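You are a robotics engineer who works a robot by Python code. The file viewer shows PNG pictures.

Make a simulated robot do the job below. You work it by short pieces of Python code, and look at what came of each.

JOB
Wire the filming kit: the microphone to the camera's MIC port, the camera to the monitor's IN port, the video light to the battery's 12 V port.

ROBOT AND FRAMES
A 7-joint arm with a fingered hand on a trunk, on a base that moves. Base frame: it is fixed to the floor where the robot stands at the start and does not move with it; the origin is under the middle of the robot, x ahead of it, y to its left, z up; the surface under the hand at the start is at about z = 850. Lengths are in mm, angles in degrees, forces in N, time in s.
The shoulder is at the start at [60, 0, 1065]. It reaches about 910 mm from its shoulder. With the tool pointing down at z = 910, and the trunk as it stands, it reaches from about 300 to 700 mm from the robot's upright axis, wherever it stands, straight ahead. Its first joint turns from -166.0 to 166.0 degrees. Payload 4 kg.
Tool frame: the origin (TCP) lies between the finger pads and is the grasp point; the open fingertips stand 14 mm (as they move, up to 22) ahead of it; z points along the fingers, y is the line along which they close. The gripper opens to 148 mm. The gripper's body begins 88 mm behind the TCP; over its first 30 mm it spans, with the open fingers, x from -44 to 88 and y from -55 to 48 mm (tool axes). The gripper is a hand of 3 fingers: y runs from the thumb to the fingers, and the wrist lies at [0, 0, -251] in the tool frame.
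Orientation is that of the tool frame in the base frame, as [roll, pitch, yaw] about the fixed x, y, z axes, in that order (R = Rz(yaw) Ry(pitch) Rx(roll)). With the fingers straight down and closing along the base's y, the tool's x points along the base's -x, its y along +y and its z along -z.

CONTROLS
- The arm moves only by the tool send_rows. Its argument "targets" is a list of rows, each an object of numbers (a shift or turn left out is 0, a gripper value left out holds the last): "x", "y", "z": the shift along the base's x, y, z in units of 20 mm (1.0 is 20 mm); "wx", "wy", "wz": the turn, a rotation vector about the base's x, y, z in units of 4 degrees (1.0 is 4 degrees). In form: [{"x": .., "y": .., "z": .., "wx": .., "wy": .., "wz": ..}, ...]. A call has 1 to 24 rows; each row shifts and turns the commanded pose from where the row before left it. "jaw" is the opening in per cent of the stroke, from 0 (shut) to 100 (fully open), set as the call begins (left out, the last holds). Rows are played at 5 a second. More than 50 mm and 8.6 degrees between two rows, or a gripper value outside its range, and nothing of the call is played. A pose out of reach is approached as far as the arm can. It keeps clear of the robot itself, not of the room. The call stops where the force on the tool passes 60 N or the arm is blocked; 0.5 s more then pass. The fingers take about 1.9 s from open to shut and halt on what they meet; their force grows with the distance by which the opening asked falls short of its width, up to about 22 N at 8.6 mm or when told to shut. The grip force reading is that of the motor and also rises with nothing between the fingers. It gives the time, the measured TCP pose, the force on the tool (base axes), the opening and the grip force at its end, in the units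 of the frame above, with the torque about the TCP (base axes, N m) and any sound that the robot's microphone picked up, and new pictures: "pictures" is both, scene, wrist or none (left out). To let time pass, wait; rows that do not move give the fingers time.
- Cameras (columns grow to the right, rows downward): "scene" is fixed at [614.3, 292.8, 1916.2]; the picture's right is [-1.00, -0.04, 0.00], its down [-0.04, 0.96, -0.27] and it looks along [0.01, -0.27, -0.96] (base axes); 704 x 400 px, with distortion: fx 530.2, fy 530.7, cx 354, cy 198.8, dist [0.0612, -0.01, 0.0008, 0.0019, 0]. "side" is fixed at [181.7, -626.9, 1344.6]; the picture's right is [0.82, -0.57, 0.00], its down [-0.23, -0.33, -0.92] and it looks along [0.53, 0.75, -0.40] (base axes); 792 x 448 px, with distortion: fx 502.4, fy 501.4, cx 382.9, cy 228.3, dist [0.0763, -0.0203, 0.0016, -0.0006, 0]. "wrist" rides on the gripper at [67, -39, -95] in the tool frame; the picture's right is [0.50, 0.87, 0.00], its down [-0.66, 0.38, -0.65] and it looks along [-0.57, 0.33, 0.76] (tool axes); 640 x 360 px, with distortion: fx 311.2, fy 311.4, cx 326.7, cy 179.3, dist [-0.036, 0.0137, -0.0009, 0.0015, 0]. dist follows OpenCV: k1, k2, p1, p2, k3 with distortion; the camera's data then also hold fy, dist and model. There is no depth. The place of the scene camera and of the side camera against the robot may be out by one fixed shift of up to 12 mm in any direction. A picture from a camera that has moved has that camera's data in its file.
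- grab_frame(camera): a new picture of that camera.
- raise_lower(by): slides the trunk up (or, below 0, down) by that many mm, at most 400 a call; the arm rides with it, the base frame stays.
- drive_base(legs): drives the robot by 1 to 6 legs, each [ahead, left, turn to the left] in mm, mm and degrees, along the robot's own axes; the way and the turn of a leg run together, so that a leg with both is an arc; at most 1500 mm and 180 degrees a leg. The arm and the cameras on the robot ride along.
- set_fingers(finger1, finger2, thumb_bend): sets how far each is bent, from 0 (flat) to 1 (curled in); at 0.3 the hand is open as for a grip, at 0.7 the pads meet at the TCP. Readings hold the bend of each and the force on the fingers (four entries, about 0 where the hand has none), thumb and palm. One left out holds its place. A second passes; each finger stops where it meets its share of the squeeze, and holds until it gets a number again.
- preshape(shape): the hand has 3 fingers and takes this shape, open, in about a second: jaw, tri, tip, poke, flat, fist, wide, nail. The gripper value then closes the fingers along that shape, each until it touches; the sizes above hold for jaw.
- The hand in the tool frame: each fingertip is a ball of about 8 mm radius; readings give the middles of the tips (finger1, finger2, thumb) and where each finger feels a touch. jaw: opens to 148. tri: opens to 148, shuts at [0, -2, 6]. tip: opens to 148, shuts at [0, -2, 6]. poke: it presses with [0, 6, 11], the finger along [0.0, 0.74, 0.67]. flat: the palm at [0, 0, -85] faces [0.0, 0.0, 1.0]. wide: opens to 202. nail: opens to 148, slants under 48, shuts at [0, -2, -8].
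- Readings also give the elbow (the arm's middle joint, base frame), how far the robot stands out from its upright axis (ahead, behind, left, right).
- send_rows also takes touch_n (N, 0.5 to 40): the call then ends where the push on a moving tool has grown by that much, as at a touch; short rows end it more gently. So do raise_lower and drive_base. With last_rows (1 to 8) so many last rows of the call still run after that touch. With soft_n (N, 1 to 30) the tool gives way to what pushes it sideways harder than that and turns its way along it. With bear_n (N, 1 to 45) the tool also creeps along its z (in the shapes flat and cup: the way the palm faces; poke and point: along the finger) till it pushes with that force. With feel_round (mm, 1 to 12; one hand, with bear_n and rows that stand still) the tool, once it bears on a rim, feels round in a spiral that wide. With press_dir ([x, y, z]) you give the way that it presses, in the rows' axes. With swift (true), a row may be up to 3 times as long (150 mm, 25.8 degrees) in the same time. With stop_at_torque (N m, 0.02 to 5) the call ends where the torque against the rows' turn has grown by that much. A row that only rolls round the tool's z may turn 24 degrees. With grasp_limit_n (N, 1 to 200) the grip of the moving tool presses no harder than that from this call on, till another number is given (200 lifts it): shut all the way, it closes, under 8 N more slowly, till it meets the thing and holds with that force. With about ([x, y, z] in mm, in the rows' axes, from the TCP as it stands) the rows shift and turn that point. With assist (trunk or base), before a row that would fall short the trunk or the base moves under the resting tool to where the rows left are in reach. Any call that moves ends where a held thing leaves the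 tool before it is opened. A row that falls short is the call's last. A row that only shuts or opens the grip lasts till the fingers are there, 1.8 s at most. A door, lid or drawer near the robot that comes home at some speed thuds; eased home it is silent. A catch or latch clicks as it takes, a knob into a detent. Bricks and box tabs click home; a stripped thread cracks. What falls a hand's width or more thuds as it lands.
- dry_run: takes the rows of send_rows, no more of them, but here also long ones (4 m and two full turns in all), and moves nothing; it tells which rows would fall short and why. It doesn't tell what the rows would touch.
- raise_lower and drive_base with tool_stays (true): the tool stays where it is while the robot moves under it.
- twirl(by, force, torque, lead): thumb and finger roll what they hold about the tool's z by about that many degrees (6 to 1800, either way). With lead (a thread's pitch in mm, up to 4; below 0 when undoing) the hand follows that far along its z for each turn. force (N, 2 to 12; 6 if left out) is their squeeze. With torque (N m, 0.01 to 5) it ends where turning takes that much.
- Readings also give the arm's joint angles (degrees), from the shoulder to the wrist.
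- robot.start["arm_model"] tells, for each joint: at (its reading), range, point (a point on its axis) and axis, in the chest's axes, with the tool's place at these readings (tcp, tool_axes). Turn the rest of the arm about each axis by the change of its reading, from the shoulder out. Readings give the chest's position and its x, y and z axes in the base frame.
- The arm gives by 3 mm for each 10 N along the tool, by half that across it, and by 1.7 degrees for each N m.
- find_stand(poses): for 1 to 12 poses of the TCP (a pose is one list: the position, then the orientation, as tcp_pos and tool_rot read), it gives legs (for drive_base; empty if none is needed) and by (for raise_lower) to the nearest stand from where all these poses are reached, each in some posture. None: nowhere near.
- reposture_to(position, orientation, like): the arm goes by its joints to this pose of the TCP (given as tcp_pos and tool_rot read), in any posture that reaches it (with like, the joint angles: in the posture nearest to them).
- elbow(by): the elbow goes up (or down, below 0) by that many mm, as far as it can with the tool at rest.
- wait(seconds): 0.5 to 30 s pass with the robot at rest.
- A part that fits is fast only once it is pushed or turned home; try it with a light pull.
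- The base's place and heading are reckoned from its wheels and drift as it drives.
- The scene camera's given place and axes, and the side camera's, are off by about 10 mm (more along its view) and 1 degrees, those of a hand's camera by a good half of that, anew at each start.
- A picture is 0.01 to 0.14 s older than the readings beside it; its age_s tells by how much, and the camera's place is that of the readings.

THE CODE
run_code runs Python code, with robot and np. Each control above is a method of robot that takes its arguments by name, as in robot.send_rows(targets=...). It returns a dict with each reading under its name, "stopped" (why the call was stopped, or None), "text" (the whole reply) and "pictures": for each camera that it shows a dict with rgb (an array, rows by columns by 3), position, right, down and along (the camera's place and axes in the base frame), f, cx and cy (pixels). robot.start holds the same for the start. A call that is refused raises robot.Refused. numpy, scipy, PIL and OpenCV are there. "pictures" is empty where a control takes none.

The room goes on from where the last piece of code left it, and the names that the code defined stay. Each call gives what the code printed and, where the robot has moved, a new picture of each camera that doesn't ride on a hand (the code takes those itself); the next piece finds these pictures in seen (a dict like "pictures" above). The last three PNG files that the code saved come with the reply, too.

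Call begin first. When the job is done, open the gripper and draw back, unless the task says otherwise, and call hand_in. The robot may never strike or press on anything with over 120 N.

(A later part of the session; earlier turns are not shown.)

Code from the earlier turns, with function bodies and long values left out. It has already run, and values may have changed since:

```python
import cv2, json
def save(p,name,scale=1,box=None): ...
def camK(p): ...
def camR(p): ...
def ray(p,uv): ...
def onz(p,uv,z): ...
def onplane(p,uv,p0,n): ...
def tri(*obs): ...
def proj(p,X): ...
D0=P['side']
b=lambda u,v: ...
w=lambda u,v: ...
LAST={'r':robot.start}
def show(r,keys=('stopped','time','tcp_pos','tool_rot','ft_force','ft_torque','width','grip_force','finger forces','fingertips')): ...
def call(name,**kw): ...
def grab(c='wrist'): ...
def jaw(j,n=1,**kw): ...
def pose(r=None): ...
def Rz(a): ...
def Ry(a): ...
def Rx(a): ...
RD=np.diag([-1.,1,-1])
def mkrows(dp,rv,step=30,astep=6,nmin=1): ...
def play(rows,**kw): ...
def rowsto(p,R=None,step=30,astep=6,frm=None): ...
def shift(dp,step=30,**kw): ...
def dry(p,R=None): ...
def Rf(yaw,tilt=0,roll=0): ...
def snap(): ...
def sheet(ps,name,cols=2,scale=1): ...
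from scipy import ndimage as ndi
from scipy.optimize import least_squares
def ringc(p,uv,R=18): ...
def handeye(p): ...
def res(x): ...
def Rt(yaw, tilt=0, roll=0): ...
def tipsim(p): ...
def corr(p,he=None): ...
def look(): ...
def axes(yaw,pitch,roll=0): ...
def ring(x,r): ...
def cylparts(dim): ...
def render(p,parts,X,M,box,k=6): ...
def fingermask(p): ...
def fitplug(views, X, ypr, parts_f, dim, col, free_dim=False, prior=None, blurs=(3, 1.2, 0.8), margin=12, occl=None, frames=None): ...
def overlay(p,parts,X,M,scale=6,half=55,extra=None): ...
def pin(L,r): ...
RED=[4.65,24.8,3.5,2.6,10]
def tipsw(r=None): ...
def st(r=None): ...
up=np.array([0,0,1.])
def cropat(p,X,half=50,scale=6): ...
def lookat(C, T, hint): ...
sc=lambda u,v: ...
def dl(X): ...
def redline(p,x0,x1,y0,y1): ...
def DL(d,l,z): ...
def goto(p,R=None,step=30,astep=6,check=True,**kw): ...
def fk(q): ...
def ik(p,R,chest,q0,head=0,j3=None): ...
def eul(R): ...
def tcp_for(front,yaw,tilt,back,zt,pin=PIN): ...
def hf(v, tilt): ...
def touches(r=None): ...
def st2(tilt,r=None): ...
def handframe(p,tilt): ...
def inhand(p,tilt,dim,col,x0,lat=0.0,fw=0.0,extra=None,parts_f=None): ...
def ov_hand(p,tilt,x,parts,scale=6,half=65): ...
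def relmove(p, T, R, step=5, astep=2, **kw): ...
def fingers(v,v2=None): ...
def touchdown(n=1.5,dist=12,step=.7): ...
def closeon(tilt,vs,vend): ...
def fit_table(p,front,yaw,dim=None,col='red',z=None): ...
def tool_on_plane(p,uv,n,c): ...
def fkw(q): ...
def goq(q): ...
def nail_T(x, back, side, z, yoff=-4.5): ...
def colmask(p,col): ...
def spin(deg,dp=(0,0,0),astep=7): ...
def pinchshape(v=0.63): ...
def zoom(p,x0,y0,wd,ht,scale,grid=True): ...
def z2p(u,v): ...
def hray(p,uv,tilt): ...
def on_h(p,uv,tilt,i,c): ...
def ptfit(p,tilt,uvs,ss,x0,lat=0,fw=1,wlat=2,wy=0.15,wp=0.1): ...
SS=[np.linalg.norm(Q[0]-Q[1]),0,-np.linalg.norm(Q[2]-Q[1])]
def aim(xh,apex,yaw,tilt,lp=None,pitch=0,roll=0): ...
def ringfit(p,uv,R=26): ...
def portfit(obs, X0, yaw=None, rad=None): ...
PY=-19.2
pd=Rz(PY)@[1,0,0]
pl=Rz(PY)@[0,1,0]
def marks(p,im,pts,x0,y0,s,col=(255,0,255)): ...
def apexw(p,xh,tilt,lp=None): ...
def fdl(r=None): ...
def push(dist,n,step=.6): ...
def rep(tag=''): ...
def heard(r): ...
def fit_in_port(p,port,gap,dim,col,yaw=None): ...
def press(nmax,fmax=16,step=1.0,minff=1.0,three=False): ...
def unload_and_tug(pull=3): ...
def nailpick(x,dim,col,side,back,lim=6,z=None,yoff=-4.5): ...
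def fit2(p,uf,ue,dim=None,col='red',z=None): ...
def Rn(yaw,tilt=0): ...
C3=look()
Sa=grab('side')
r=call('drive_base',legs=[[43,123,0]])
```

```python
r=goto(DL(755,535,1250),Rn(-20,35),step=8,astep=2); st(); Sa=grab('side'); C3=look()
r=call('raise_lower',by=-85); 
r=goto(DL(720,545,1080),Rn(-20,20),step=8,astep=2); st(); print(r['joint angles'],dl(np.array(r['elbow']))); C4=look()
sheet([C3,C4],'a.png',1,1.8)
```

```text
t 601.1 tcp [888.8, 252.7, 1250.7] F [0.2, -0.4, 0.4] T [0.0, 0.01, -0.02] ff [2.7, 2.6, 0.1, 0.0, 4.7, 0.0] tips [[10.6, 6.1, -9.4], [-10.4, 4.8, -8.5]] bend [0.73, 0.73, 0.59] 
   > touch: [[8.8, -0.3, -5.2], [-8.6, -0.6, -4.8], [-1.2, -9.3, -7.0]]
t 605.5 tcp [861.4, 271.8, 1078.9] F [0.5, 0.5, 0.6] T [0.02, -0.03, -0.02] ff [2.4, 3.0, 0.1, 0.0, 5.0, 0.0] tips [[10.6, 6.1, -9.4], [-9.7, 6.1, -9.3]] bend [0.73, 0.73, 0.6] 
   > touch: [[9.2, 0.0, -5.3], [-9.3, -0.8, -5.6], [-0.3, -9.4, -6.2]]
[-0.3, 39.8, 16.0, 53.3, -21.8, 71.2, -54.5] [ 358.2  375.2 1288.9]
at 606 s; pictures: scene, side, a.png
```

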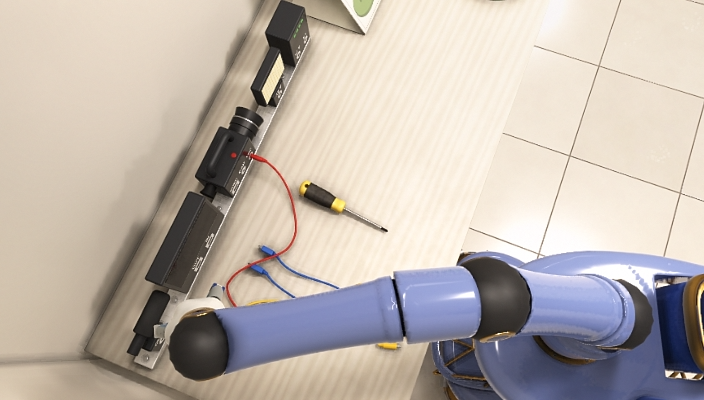

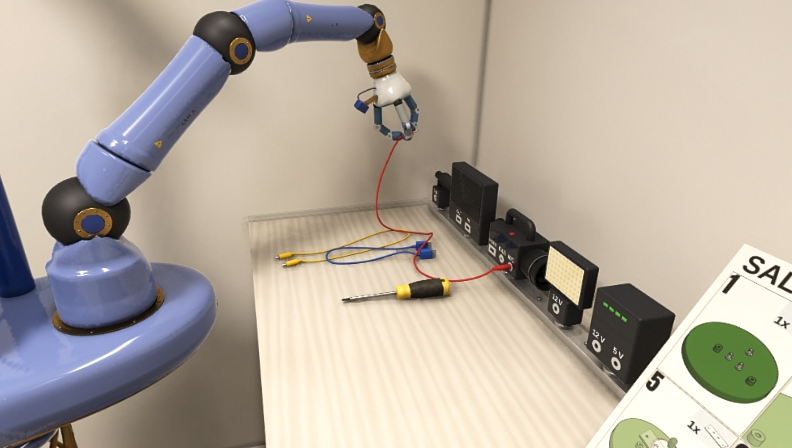

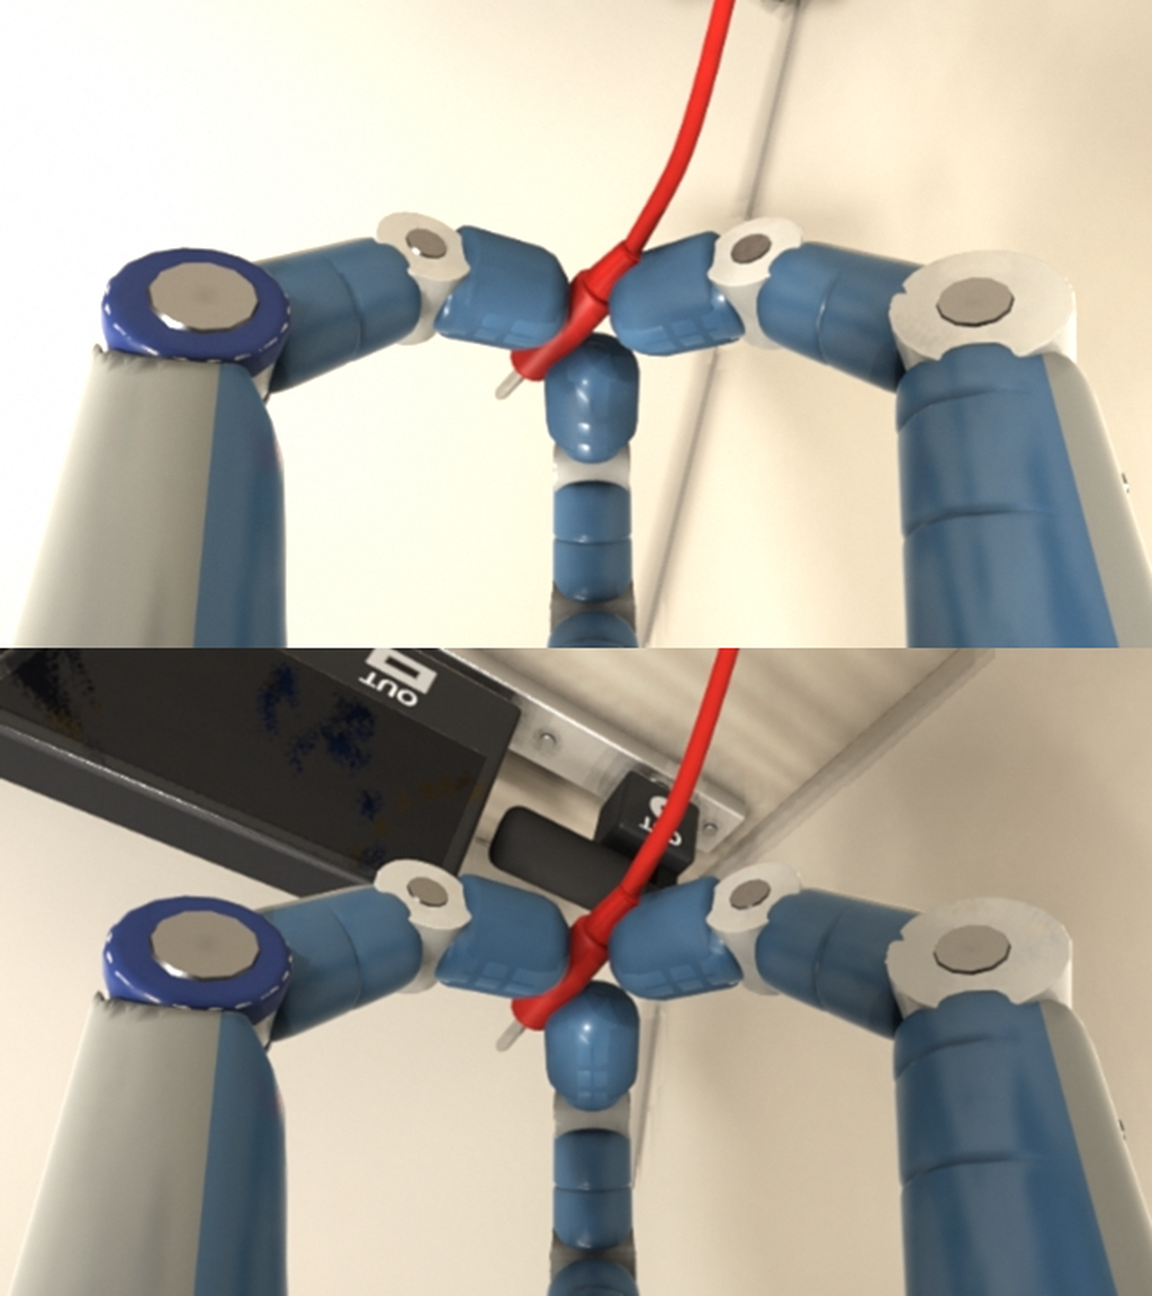

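```python
c=lambda u,v:(u/1.8,(v-648)/1.8 if v>=648 else v/1.8)
print('table left edge',dl(onz(C4,c(860,722),850)),dl(onz(C4,c(770,805),850)),'mic port',dl(onz(C4,c(664,806),901)))
# wall corner line: intersect planes of two views
def linepl(p,u1,u2):
    o,a=ray(p,u1);_,b=ray(p,u2); n=np.cross(a,b); return n/np.linalg.norm(n),o
n1,o1=linepl(C3,c(795,10),c(650,630)); n2,o2=linepl(D0,(488,10),(477,150))
X=np.linalg.solve(np.array([n1,n2,[0,0,1]]),[n1@o1,n2@o2,1050]); print('wall corner',dl(X))
r=goto(DL(770,575,1240),Rn(-20,40),step=8,astep=2); st(); Sa=grab('scene')
r=goto(DL(790,590,1120),Rn(-20,35),step=8,astep=2); st(); print(r['joint angles'],dl(np.array(r['elbow'])))
save(Sa,'a.png')
```

```text
table left edge [753.3 677.5 850. ] [824.  679.7 850. ] mic port [824.2 605.4 901. ]
wall corner [ 995.2  717.4 1050. ]
DRY: would fall short: row 3 (row 3: the arm is stretched; short by 30.0 mm and 3.0 degrees; the last pose is in reach with the trunk moved by 50.0 mm; with assist the robot looks for a place from which the rows are in reach)
fingertips at the last pose, as now bent (base frame): [[907.0, 296.0, 1241.0], [922.0, 291.0, 1254.0], [908.0, 275.0, 1248.0]]
Traceback (most recent call last):
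  File "code84", line 9, in <module>
    r=goto(DL(770,575,1240),Rn(-20,40),step=8,astep=2); st(); Sa=grab('scene')
  File "code37", line 5, in goto
    if not t.startswith('every'): print('DRY:',t); raise RuntimeError('not in reach')
                                                   ^^^^^^^^^^^^^^^^^^^^^^^^^^^^^^^^^^
RuntimeError: not in reach
at 606 s; pictures: scene, side
```

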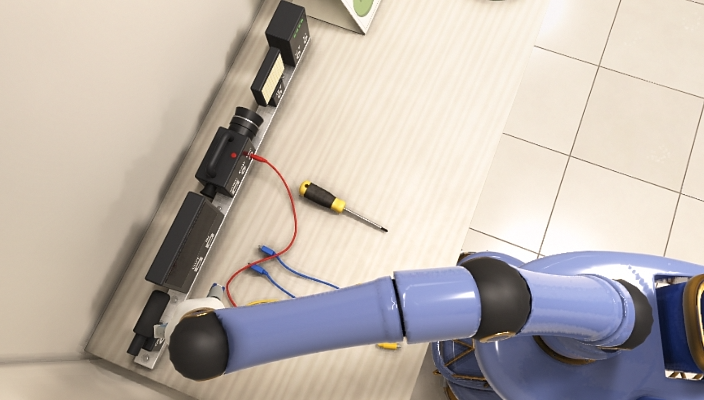

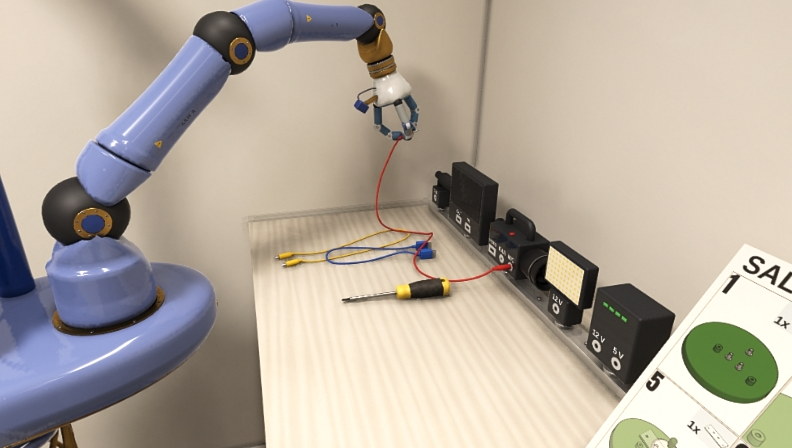

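```python
r=goto(DL(690,540,1250),Rn(-20,35),step=8,astep=2); st()
r=goto(DL(590,530,1230),Rn(-20,20),step=8,astep=2); Sa=grab('side')
r=goto(DL(545,540,1060),Rn(-20,0),step=8,astep=2); st(); print(r['joint angles'],dl(np.array(r['elbow'])))
save(Sa,'a.png')
```

```text
t 610.3 tcp [830.7, 278.0, 1250.8] F [-0.2, -0.4, -0.6] T [-0.01, -0.01, 0.02] ff [3.1, 3.0, 0.0, 0.1, 5.3, 0.0] tips [[10.6, 6.1, -9.4], [-9.7, 6.1, -9.3]] bend [0.73, 0.73, 0.6] 
   > touch: [[9.0, -0.1, -4.9], [-9.4, -0.8, -5.1], [-0.4, -9.1, -6.8]]
t 618.3 tcp [693.7, 326.3, 1059.5] F [-0.1, -0.5, -0.4] T [-0.02, -0.03, 0.02] ff [3.5, 3.0, 0.0, 0.0, 5.3, 0.0] tips [[10.6, 6.1, -9.4], [-9.7, 6.1, -9.3]] bend [0.73, 0.73, 0.6] 
   > touch: [[8.7, 0.0, -3.9], [-9.2, -1.0, -4.4], [0.3, -9.4, -6.7]]
[0.2, 23.3, 17.6, 81.0, -7.2, 76.9, -52.0] [ 286.7  346.4 1349.2]
at 618 s; pictures: scene, side, a.png
```

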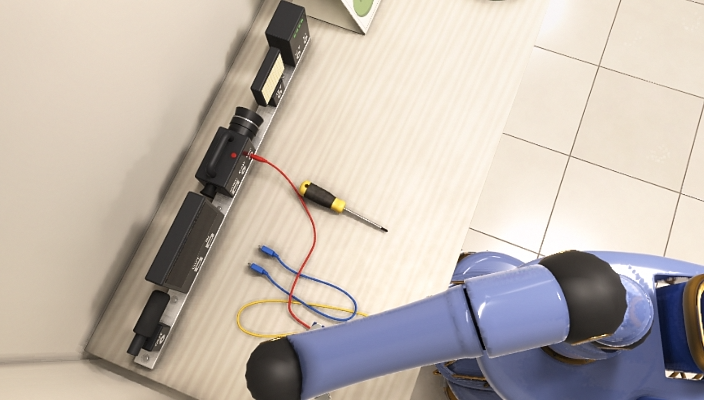

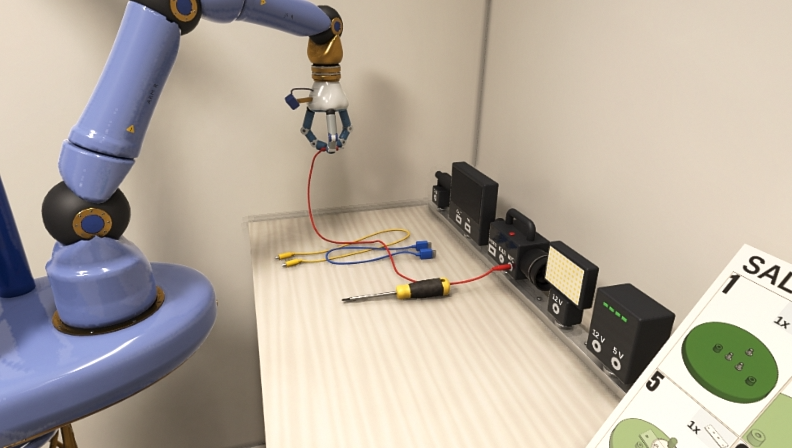

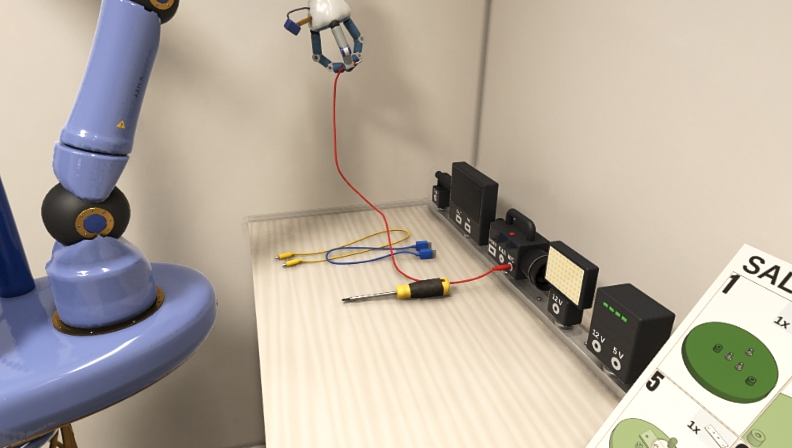

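```python
r=goto(DL(600,595,950),Rn(-15,0),step=8,astep=2); st()
r=goto(DL(690,600,875),Rn(-13,0),step=8,astep=2); st(); print(r['joint angles'],dl(np.array(r['elbow'])))
r=shift([0,0,-15],step=4); r=touchdown(1.5,16,.8); st()
r=jaw(22,n=2); r=shift([0,0,40],step=8); st()
C4=look(); save(C4,'a.png',2)
```

```text
t 622.2 tcp [764.4, 360.6, 952.1] F [-0.4, 0.2, 0.2] T [0.0, -0.03, 0.0] ff [3.6, 2.9, 0.0, 0.0, 5.1, 0.0] tips [[10.6, 6.1, -9.4], [-9.7, 6.1, -9.3]] bend [0.73, 0.73, 0.6] 
   > touch: [[9.5, -0.2, -3.7], [-9.3, -1.0, -4.7], [0.4, -9.4, -6.2]]
t 625.7 tcp [850.2, 335.4, 874.5] F [-0.8, 0.2, -0.1] T [0.02, -0.03, 0.0] ff [3.7, 2.9, 0.0, 0.0, 5.1, 0.0] tips [[10.1, 5.6, -9.1], [-9.7, 6.1, -9.3]] bend [0.73, 0.73, 0.6] 
   > touch: [[9.8, -0.3, -4.2], [-8.7, -1.2, -5.0], [-0.2, -9.4, -6.4]]
[-5.1, 64.7, 15.1, 39.8, -14.3, 76.8, -61.5] [ 421.8  422.7 1169.2]
t 630.1 tcp [852.8, 334.7, 850.8] F [-0.3, -0.1, 0.0] T [-0.04, 0.05, -0.06] ff [4.3, 3.9, 0.1, 0.1, 7.0, 0.1] tips [[11.6, 6.0, -8.9], [-9.7, 5.5, -9.3]] bend [0.73, 0.73, 0.6] stopped in row 14: the force on the tool changed by as much as was asked; the commanded pose now lies on the row's line, as far along as the tool got
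   > touch: [[8.7, -1.1, -5.0], [-9.1, -0.9, -3.3], [-0.5, -9.3, -7.4]]
t 633.0 tcp [852.3, 335.0, 891.1] F [-1.1, -0.5, -0.6] T [0.03, 0.01, -0.03] ff [0.0, 0.0, 0.0, 0.1, 0.0, 0.0] tips [[21.5, 12.2, -8.4], [-21.4, 12.1, -8.3]] bend [0.66, 0.66, 0.54]
at 633 s; pictures: scene, side, a.png
```

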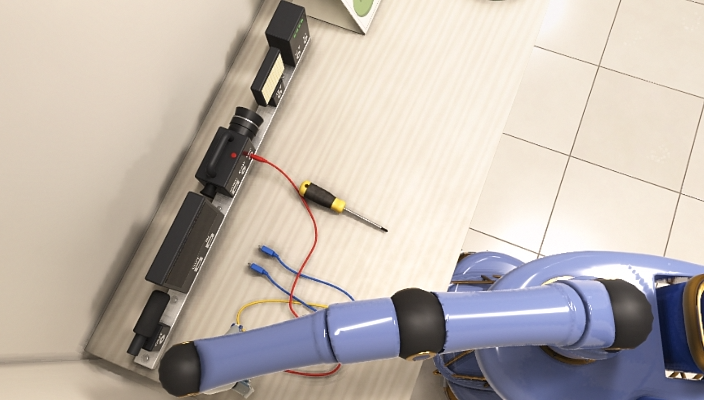

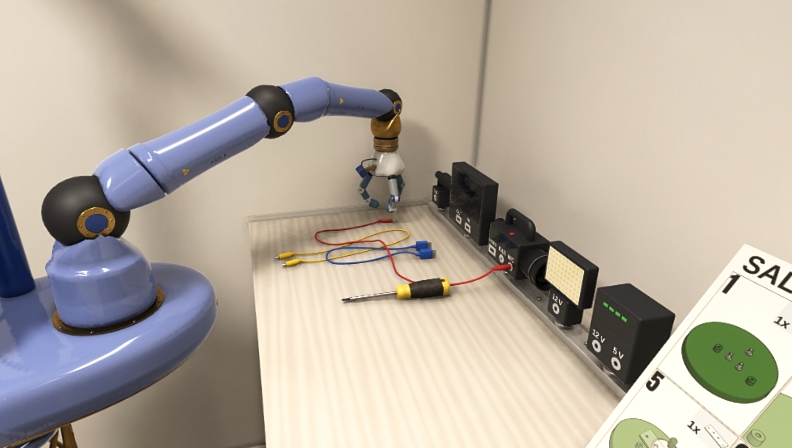

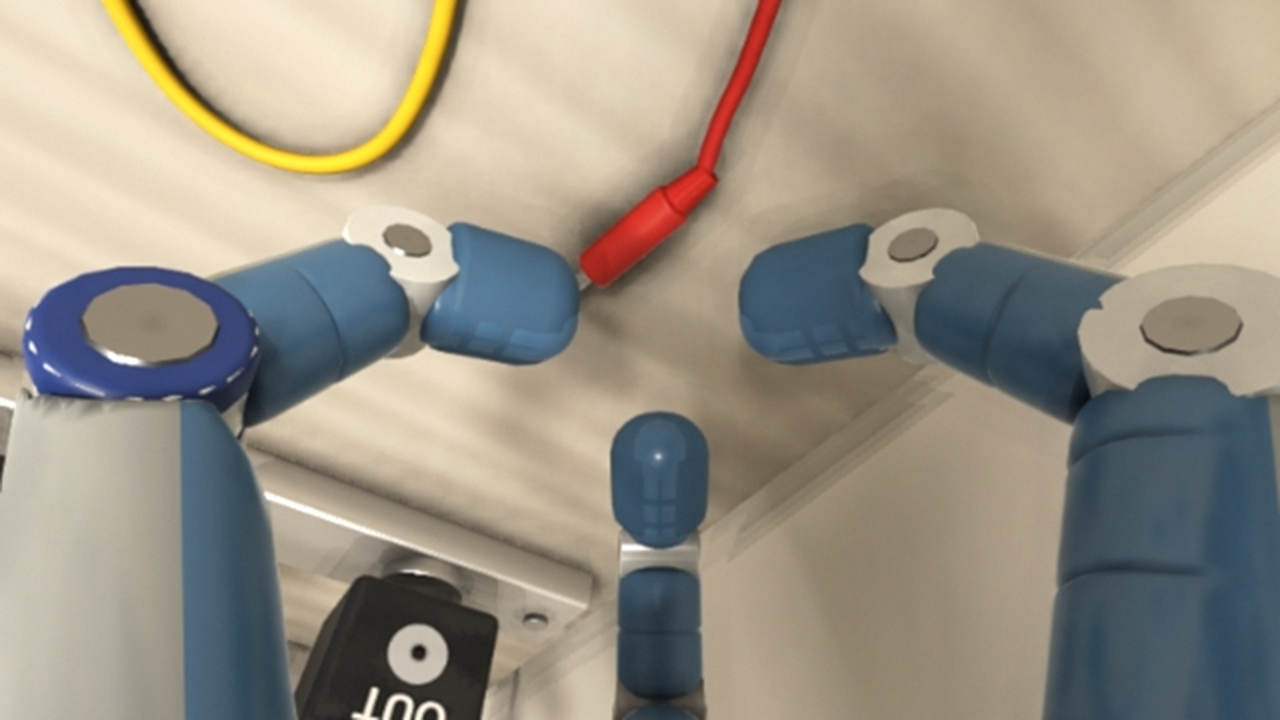

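```python
xa=fit2(C4,w(597,270),w(708,180)); print(xa,dl(xa[:3]))
MO=portfit([(C4,ringfit(C4,w(418,653)))],onz(C4,w(418,653),901),PY,8.54); print(MO,dl(MO[0][:3]))
r=goto(DL(630,520,990),step=15)
r=goto(DL(640,520,990),Rt(-30,25),step=15); print(r['joint angles'],dl(np.array(r['elbow'])))
r=pinchshape(0.62)
TILT=30
T,R=tcp_for(xa[:3],xa[3],TILT,30,930); r=goto(T,R,step=12); print(r['joint angles'],dl(np.array(r['elbow'])))
T,R=tcp_for(xa[:3],xa[3],TILT,20,882); r=goto(T,R,step=8,touch_n=4); r=call('wait',seconds=.5); B1=look()
x=fit_table(B1,xa,xa[3]); print(x,B1['tcpc'])
save(overlay(B1,cylparts(RED)+pin(13.5,1.75),x[:3],axes(*x[3:5]),5,90),'a.png')
```

```text
[860.7 321.5 855.7 -30.1   0.3] [704.  590.3 855.7]
(array([974.2, 298.5, 903.1, -19.1,   8.5]), np.float64(0.17106562476247278)) [818.7 606.6 903.1]
[4.4, 27.0, 23.4, 93.6, -38.4, 49.5, -112.2] [ 305.3  343.5 1337.4]
[-7.2, 41.4, 17.9, 81.8, -48.7, 47.7, -100.7] [ 351.5  404.9 1282.3]
[860.7 320.1 855.7 -28.8  -0.7] [845.3 327.  882. ]
at 650 s; pictures: scene, side, a.png
```

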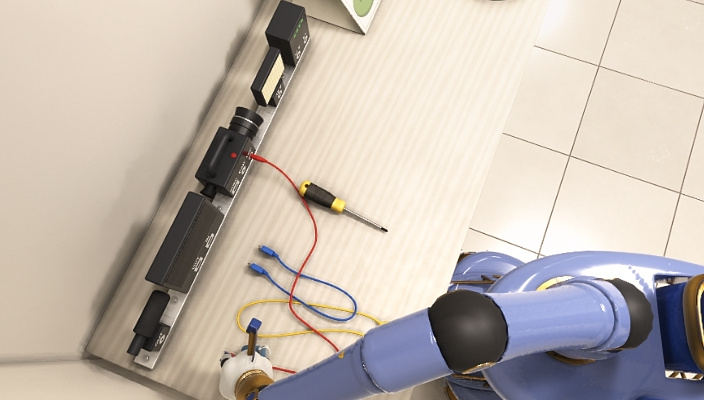

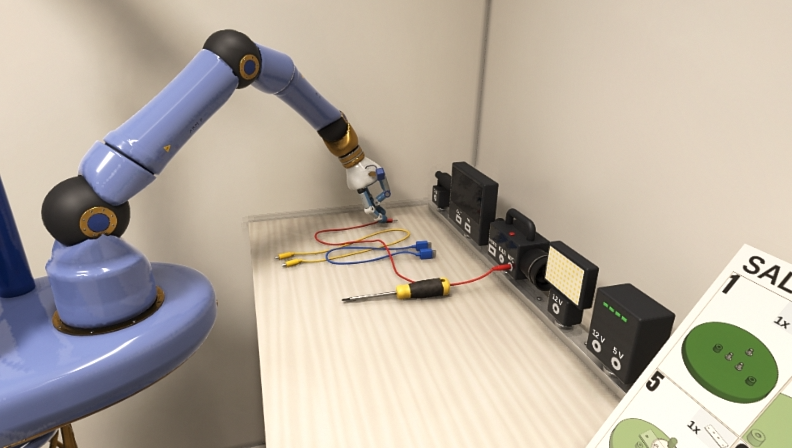

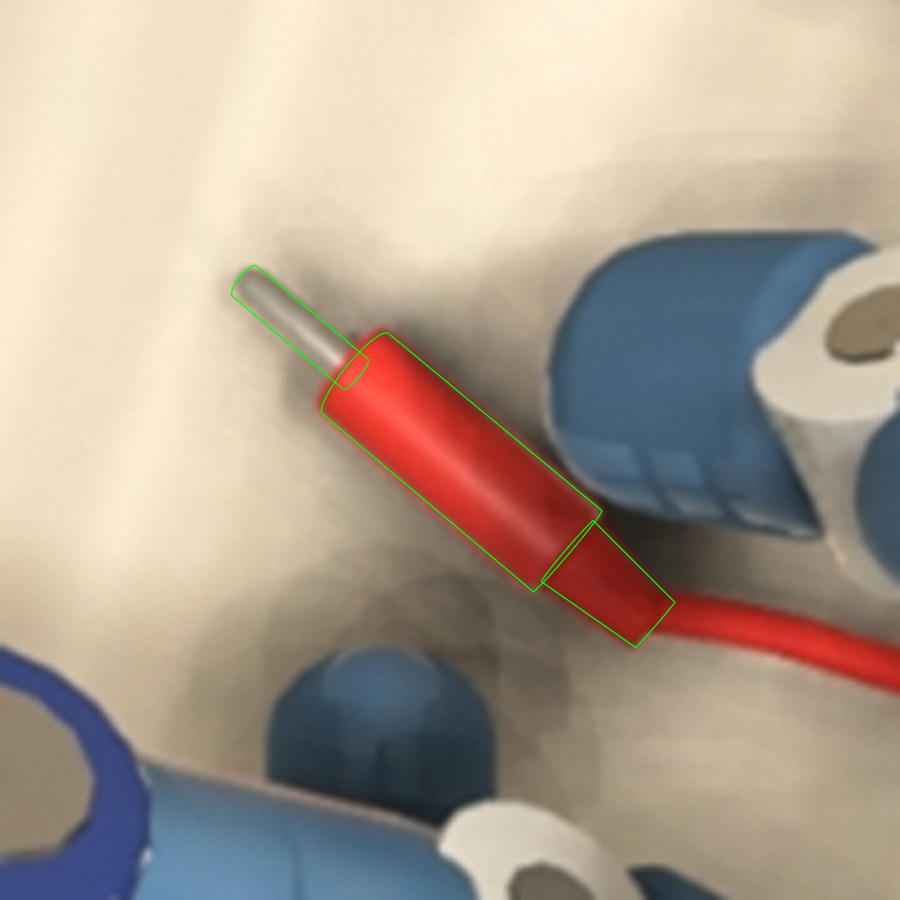

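```python
def pinchpick(p,x,tilt,back,v0=0.66,v1=0.715,ztop=874,piny=6.3):
    T,R=tcp_for(x[:3],x[3],tilt,back,ztop,np.array([0,piny,5.7])); r=relmove(p,T,R)
    r=fingers(v0); r=touchdown(1.0,9.6,.4); st2(tilt)
    r=call('wait',seconds=.5); st2(tilt)
    if r['tcp_pos'][2]>870.5 and r['mean force'][2]<.5:
        r=touchdown(1.2,4,.4); r=call('wait',seconds=.5); st2(tilt)
    if r['mean force'][2]>.8: r=shift([0,0,0.3*r['mean force'][2]]); r=call('wait',seconds=.5); st2(tilt)
    pa=look()
    r=fingers(v1); st2(tilt)
    r=shift([0,0,3],step=1); st2(tilt); r=shift([0,0,10],step=2); r=call('wait',seconds=1); st2(tilt)
    return pa,look()
B2,B3=pinchpick(B1,x,TILT,19)
ZX,ZY,ZS=270,90,6
sheet([zoom(B2,ZX,ZY,125,125,ZS),zoom(B3,ZX,ZY,125,125,ZS)],'a.png')
```

```text
z 869.1 F [0.5, 0.5, 0.3] ff [0.1, 0.2] tips [ -4.8 -13.3  -8.7] [-2.9 13.  -8. ] stopped in row 16: the force on the tool 
z 869.1 F [-0.22, 0.15, 0.61] ff [0.0, 0.1] tips [ -3.9 -13.2  -8.3] [-2.9 13.  -8. ]  
z 869.1 F [-0.04, -0.16, 0.63] ff [8.8, 9.6] tips [-0.7 -7.8 -8.2] [ 0.5  7.5 -7. ] touch [ -0.   -3.5 -12.1] [  0.7   3.7 -13.6] -  
z 872.1 F [0.5, -1.0, 0.0] ff [9.4, 9.8] tips [-0.7 -8.5 -8.2] [-0.3  7.9 -8. ] touch [ -0.   -3.6 -14.9] [ -0.3   4.1 -15.1] -  
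z 882.1 F [0.1, 0.22, -0.14] ff [9.4, 9.7] tips [-0.7 -8.5 -8.2] [-0.3  7.9 -8. ] touch [ -1.3  -4.6 -14.7] [ -1.2   4.2 -15.3] -
at 660 s; pictures: scene, side, a.png
```

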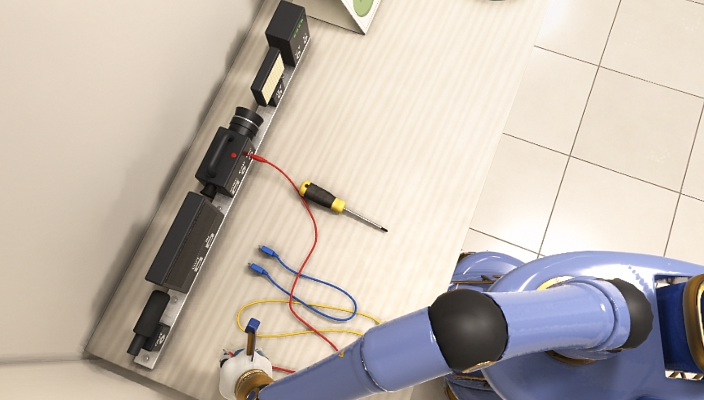

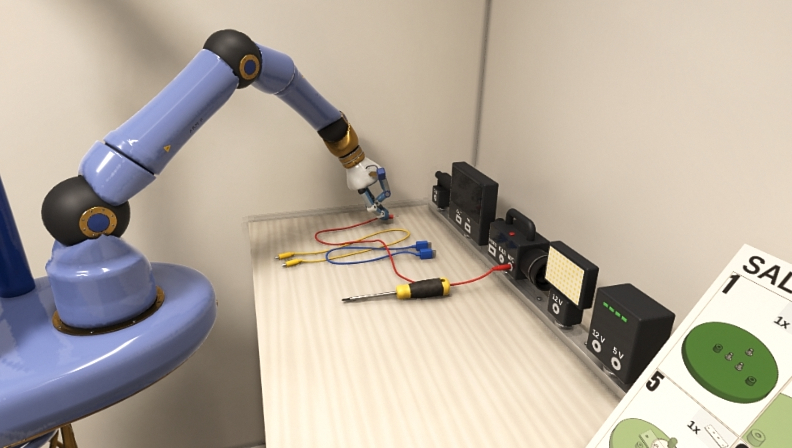

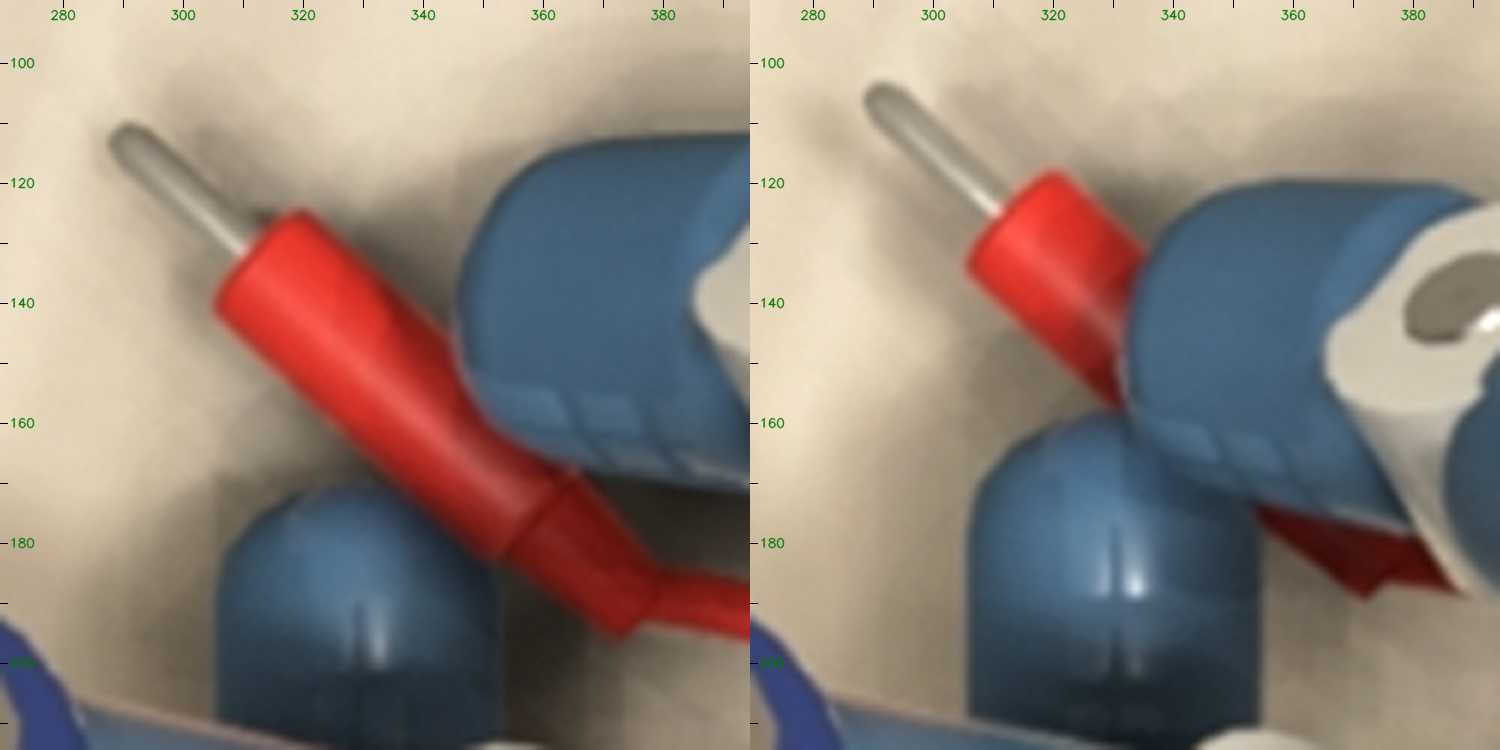

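```python
xh,e=ptfit(B3,TILT,[z2p(120,90),z2p(259,217.5),z2p(633,579)],SS,[17,0,-14,0,0],fw=0); print(xh,e)
PORT=np.array([974.8,298.3,902.3])
r=shift([0,0,30],step=5)
T,R=aim(xh,PORT-55*pd-20*pl+[0,0,10],PY,TILT); r=goto(T,R,step=6,astep=2); M1=rep()
T,R=aim(xh,PORT-22*pd,PY,TILT); r=goto(T,R,step=5,astep=2,touch_n=3); M2=rep(); print(r['joint angles'])
ob=[(p,ringfit(p,proj(p,PORT)[0])) for p in (M1,M2)]
for o in ob: print(portfit([o],PORT,PY,8.54))
print(portfit(ob,PORT,PY,8.54))
ZX,ZY,ZS=220,55,6
save(zoom(M2,ZX,ZY,180,150,ZS),'a.png')
```

```text
[ 18.7  -2.2 -14.4  -4.6   2.3] [ 0.2 -0.4  0.3  1.4 -0.8 -0.7 -1.4 -0.7  0.2]
 tcp [-86.4 -19.2  25. ] F [ 0.3 -0.  -0.2] ff [9.6, 9.6] tips [-0.7 -8.5 -8.2] [-0.3  7.9 -8. ]
 tcp [-53.7  -0.2  14.4] F [ 0.  -0.2 -0. ] ff [9.4, 9.6] tips [-2.2 -8.4 -8.9] [-0.3  7.9 -8. ]
[1.0, 55.2, 26.3, 59.6, -44.6, 49.1, -130.6]
(array([977.6, 296.4, 901.9, -18.4,   8.5]), np.float64(0.24168577253574516))
(array([912.5, 261.4, 992.3, -19.1,   2.9]), np.float64(10.234729953602601))
(array([946.4, 280.9, 943.7,  -9.2,   8.7]), np.float64(3.0596843567096776))
at 667 s; pictures: scene, side, a.png
```

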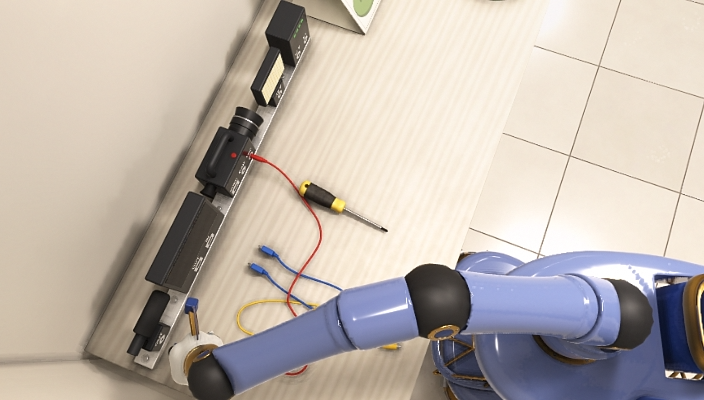

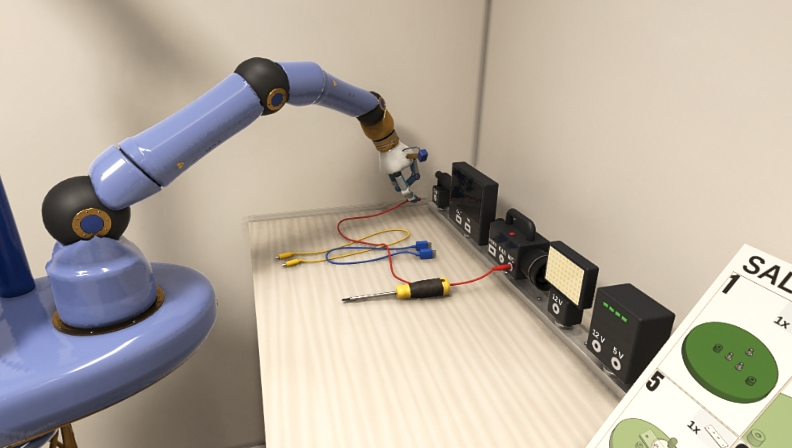

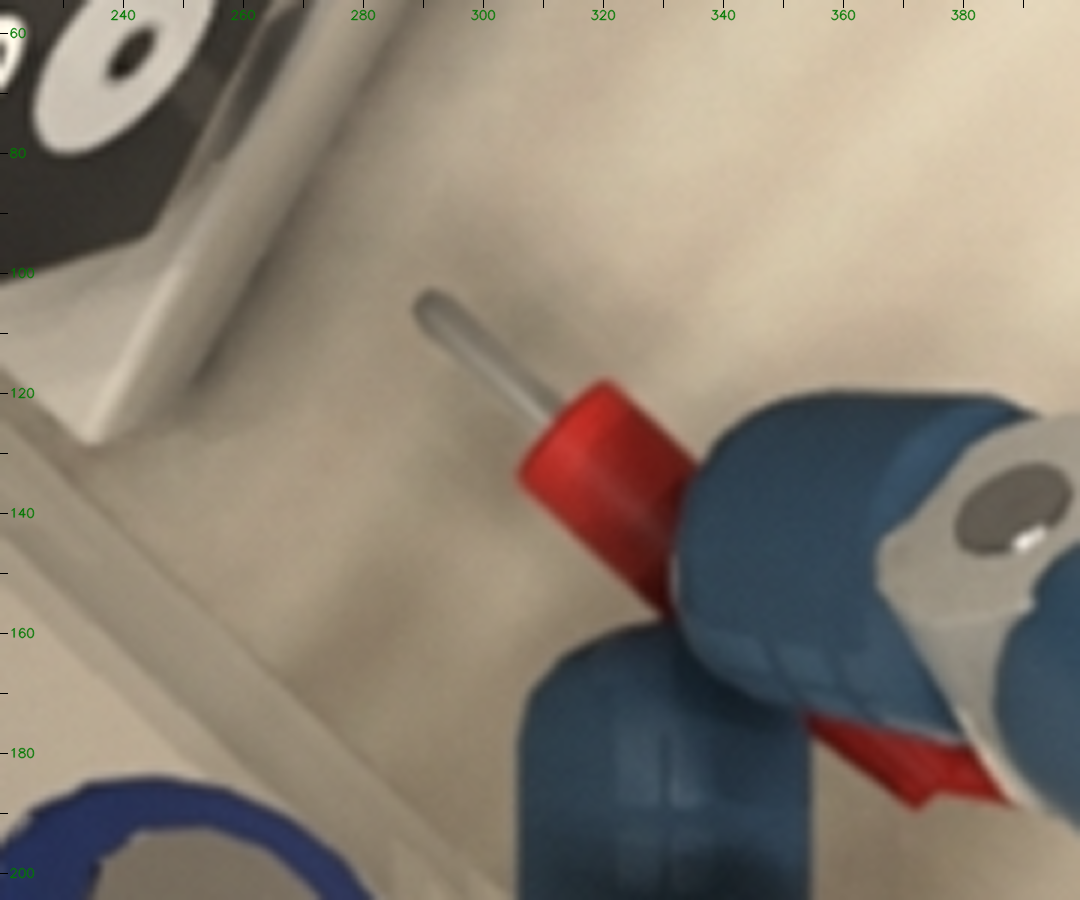

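```python
def ringfit(p,uv,R=30):
    g=p['rgb'].astype(float).mean(2); u,v=int(round(uv[0])),int(round(uv[1])); k=4; x0,y0=max(u-R,0),max(v-R,0)
    c=cv2.resize(g[y0:v+R+1,x0:u+R+1],None,fx=k,fy=k,interpolation=cv2.INTER_CUBIC)
    cu,cv=(uv[0]-x0+.5)*k-.5,(uv[1]-y0+.5)*k-.5
    yy,xx=np.indices(c.shape); near=np.hypot(xx-cu,yy-cv)<11*k
    hi=np.percentile(c[near],80); lo=np.percentile(c,25)
    m=ndi.binary_fill_holes(c>(hi+lo)/2); m=ndi.binary_opening(m,iterations=k*2)
    L,n=ndi.label(m); l=np.bincount(L[near&m]).argmax(); mm=(L==l).astype(np.uint8)
    ct=max(cv2.findContours(mm,cv2.RETR_EXTERNAL,cv2.CHAIN_APPROX_NONE)[0],key=len)[:,0]
    return ((ct+.5)/k-.5+[x0,y0])[::4]
BAS=lambda:np.c_[pd,pl,up]
def servo(p,rad=8.54,lp=None,seed=None):
    po,e=portfit([(p,ringfit(p,proj(p,PORT)[0] if seed is None else seed))],PORT,PY,rad); A=apexw(p,xh,TILT,lp)
    print('port',po,round(e,2),'port-apex',(po[:3]-A)@BAS()); return po[:3],A
po,A=servo(M2,seed=(240,62))
v=(po-A)@BAS(); r=shift(v[1]*pl+(v[2]+0.7)*up,step=1); r=push(v[0]-7,2,1.0); heard(r); M4=rep()
PORT=(po+np.array([977.6,296.4,901.9]))/2
po,A=servo(M4)
ZX,ZY,ZS=240,65,7
save(marks(M4,zoom(M4,ZX,ZY,150,130,ZS),[A,po],ZX,ZY,ZS),'a.png')
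```

```text
port [ 900.8  259.7 1006.8  -19.2    8.5] 0.0 port-apex [-34.8 -58.5 105.2]
 tcp [-80.5 -66.4 124.4] F [ 0.3  0.  -0.2] ff [9.6, 9.7] tips [-2.2 -8.4 -8.9] [-0.3  7.9 -8. ]
port [ 855.9  207.3 1124.9  -19.2    8.5] 0.0 port-apex [-33.7 -56.6 113.1]
at 698 s; pictures: scene, side, a.png
```

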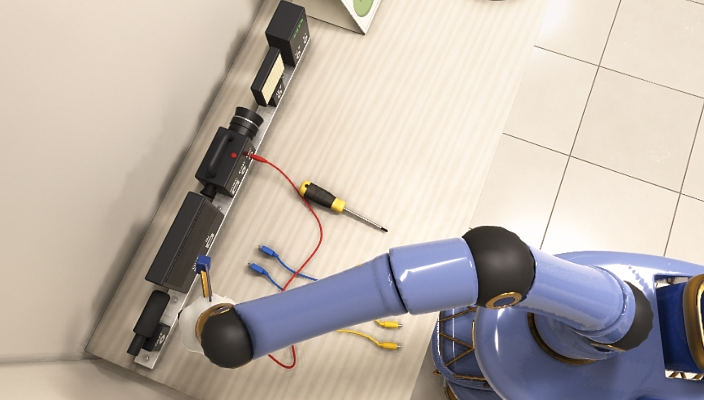

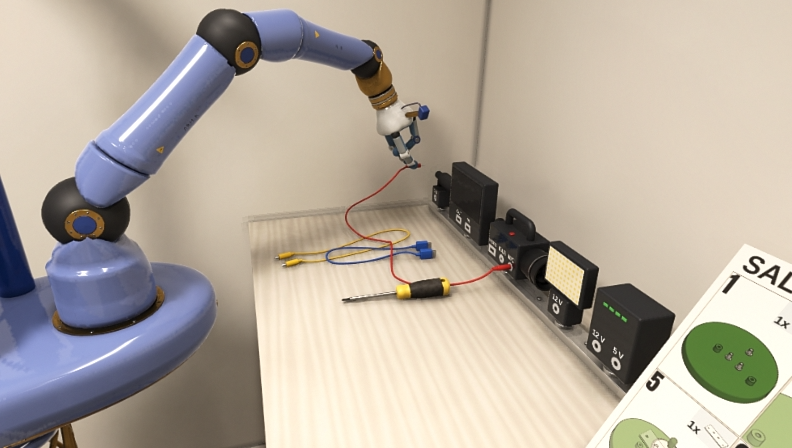

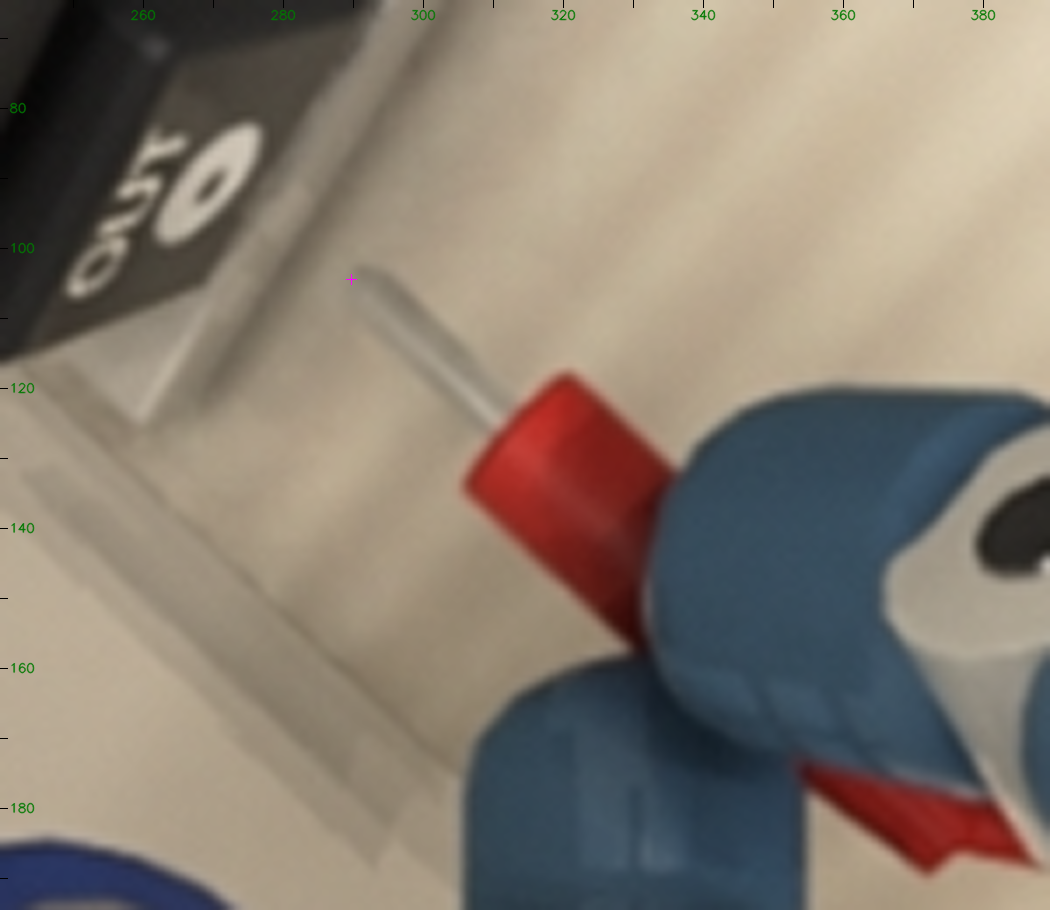

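```python
PORT=np.array([976.3,297.3,902.])
def portfit(obs,X0,yaw=None,rad=None):
    rays=[(p['position'],np.array([ray(p,u)[1] for u in c])) for p,c in obs]
    Xi=np.mean([onplane(p,c.mean(0),X0,pd) for p,c in obs],0)
    def f(x):
        n=Rz(x[3])@[1,0,0]; out=[]
        for o,D in rays:
            Q=o+D*(((x[:3]-o)@n)/(D@n))[:,None]; sc=np.linalg.norm(X0-o)/np.linalg.norm(x[:3]-o)
            out.append((np.linalg.norm(Q-x[:3],axis=1)-x[4])/np.sqrt(len(D))*10*sc)
        return np.r_[np.concatenate(out),0 if yaw is None else (x[3]-yaw)*2,0 if rad is None else (x[4]-rad)*30,(x[:3]-X0)*.02]
    s=least_squares(f,np.r_[Xi,PY,rad or 8.5]); return s.x,np.sqrt(np.mean(s.fun**2))
def servo(p,rad=8.54,lp=None,seed=None):
    po,e=portfit([(p,ringfit(p,proj(p,PORT)[0] if seed is None else seed))],PORT,PY,rad); A=apexw(p,xh,TILT,lp)
    print('port',po,round(e,2),'port-apex',(po[:3]-A)@BAS())
    assert np.linalg.norm(po[:3]-PORT)<8 and e<1, 'port fit is off'
    return po[:3],A
for p in (M1,M2,M4,C4):
    c=ringfit(p,proj(p,PORT)[0]); print(c.mean(0),len(c),portfit([(p,c)],PORT,PY,8.54))
```

```text
[193.3  47.3] 81 (array([977.2, 296.2, 902.4, -18.9,   8.5]), np.float64(0.204286586540619))
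[240.4  62.4] 86 (array([979. , 296. , 902.3, -18.8,   8.5]), np.float64(0.21898492371596326))
[269.4  90.6] 39 (array([973.7, 291.4, 912.7, -18.3,   8.5]), np.float64(0.5422944520177322))
[208.4 326.7] 84 (array([974.3, 298.5, 903.1, -19.1,   8.5]), np.float64(0.17277293401216937))
at 698 s; pictures: none, as the robot has not moved
```

```python
PORT=np.array([977.5,296.5,902.4])
T,R=aim(xh,PORT-30*pd,PY,TILT); r=goto(T,R,step=6,astep=2,touch_n=3); r=push(10,2,1.5); M2=rep()
po,A=servo(M2)
v=(po-A)@BAS(); assert abs(v[1:]).max()<6
r=shift(v[1]*pl+(v[2]+0.7)*up,step=1); r=push(v[0]-7,2,1.0); heard(r); M4=rep()
po,A=servo(M4)
save(marks(M4,zoom(M4,ZX,ZY,150,130,ZS),[A,po],ZX,ZY,ZS),'a.png')
```

```text
tcp [-49.8  -2.6  15.8] F [ 0.1 -0.  -0.4] ff [9.6, 9.7] tips [-2.2 -8.4 -8.9] [-0.3  7.9 -8. ]
port [981.3 295.6 901.5 -18.8   8.5] 0.21 port-apex [21.6  4.  -1.2]
 tcp [-36.3   2.7  15.7] F [ 0.2  0.1 -0.3] ff [9.6, 9.7] tips [-2.2 -8.4 -8.9] [-0.3  7.9 -8. ]
port [979.9 296.7 901.3 -18.7   8.5] 0.25 port-apex [ 7.7 -0.1 -2.1]
at 711 s; pictures: scene, side, a.png
```

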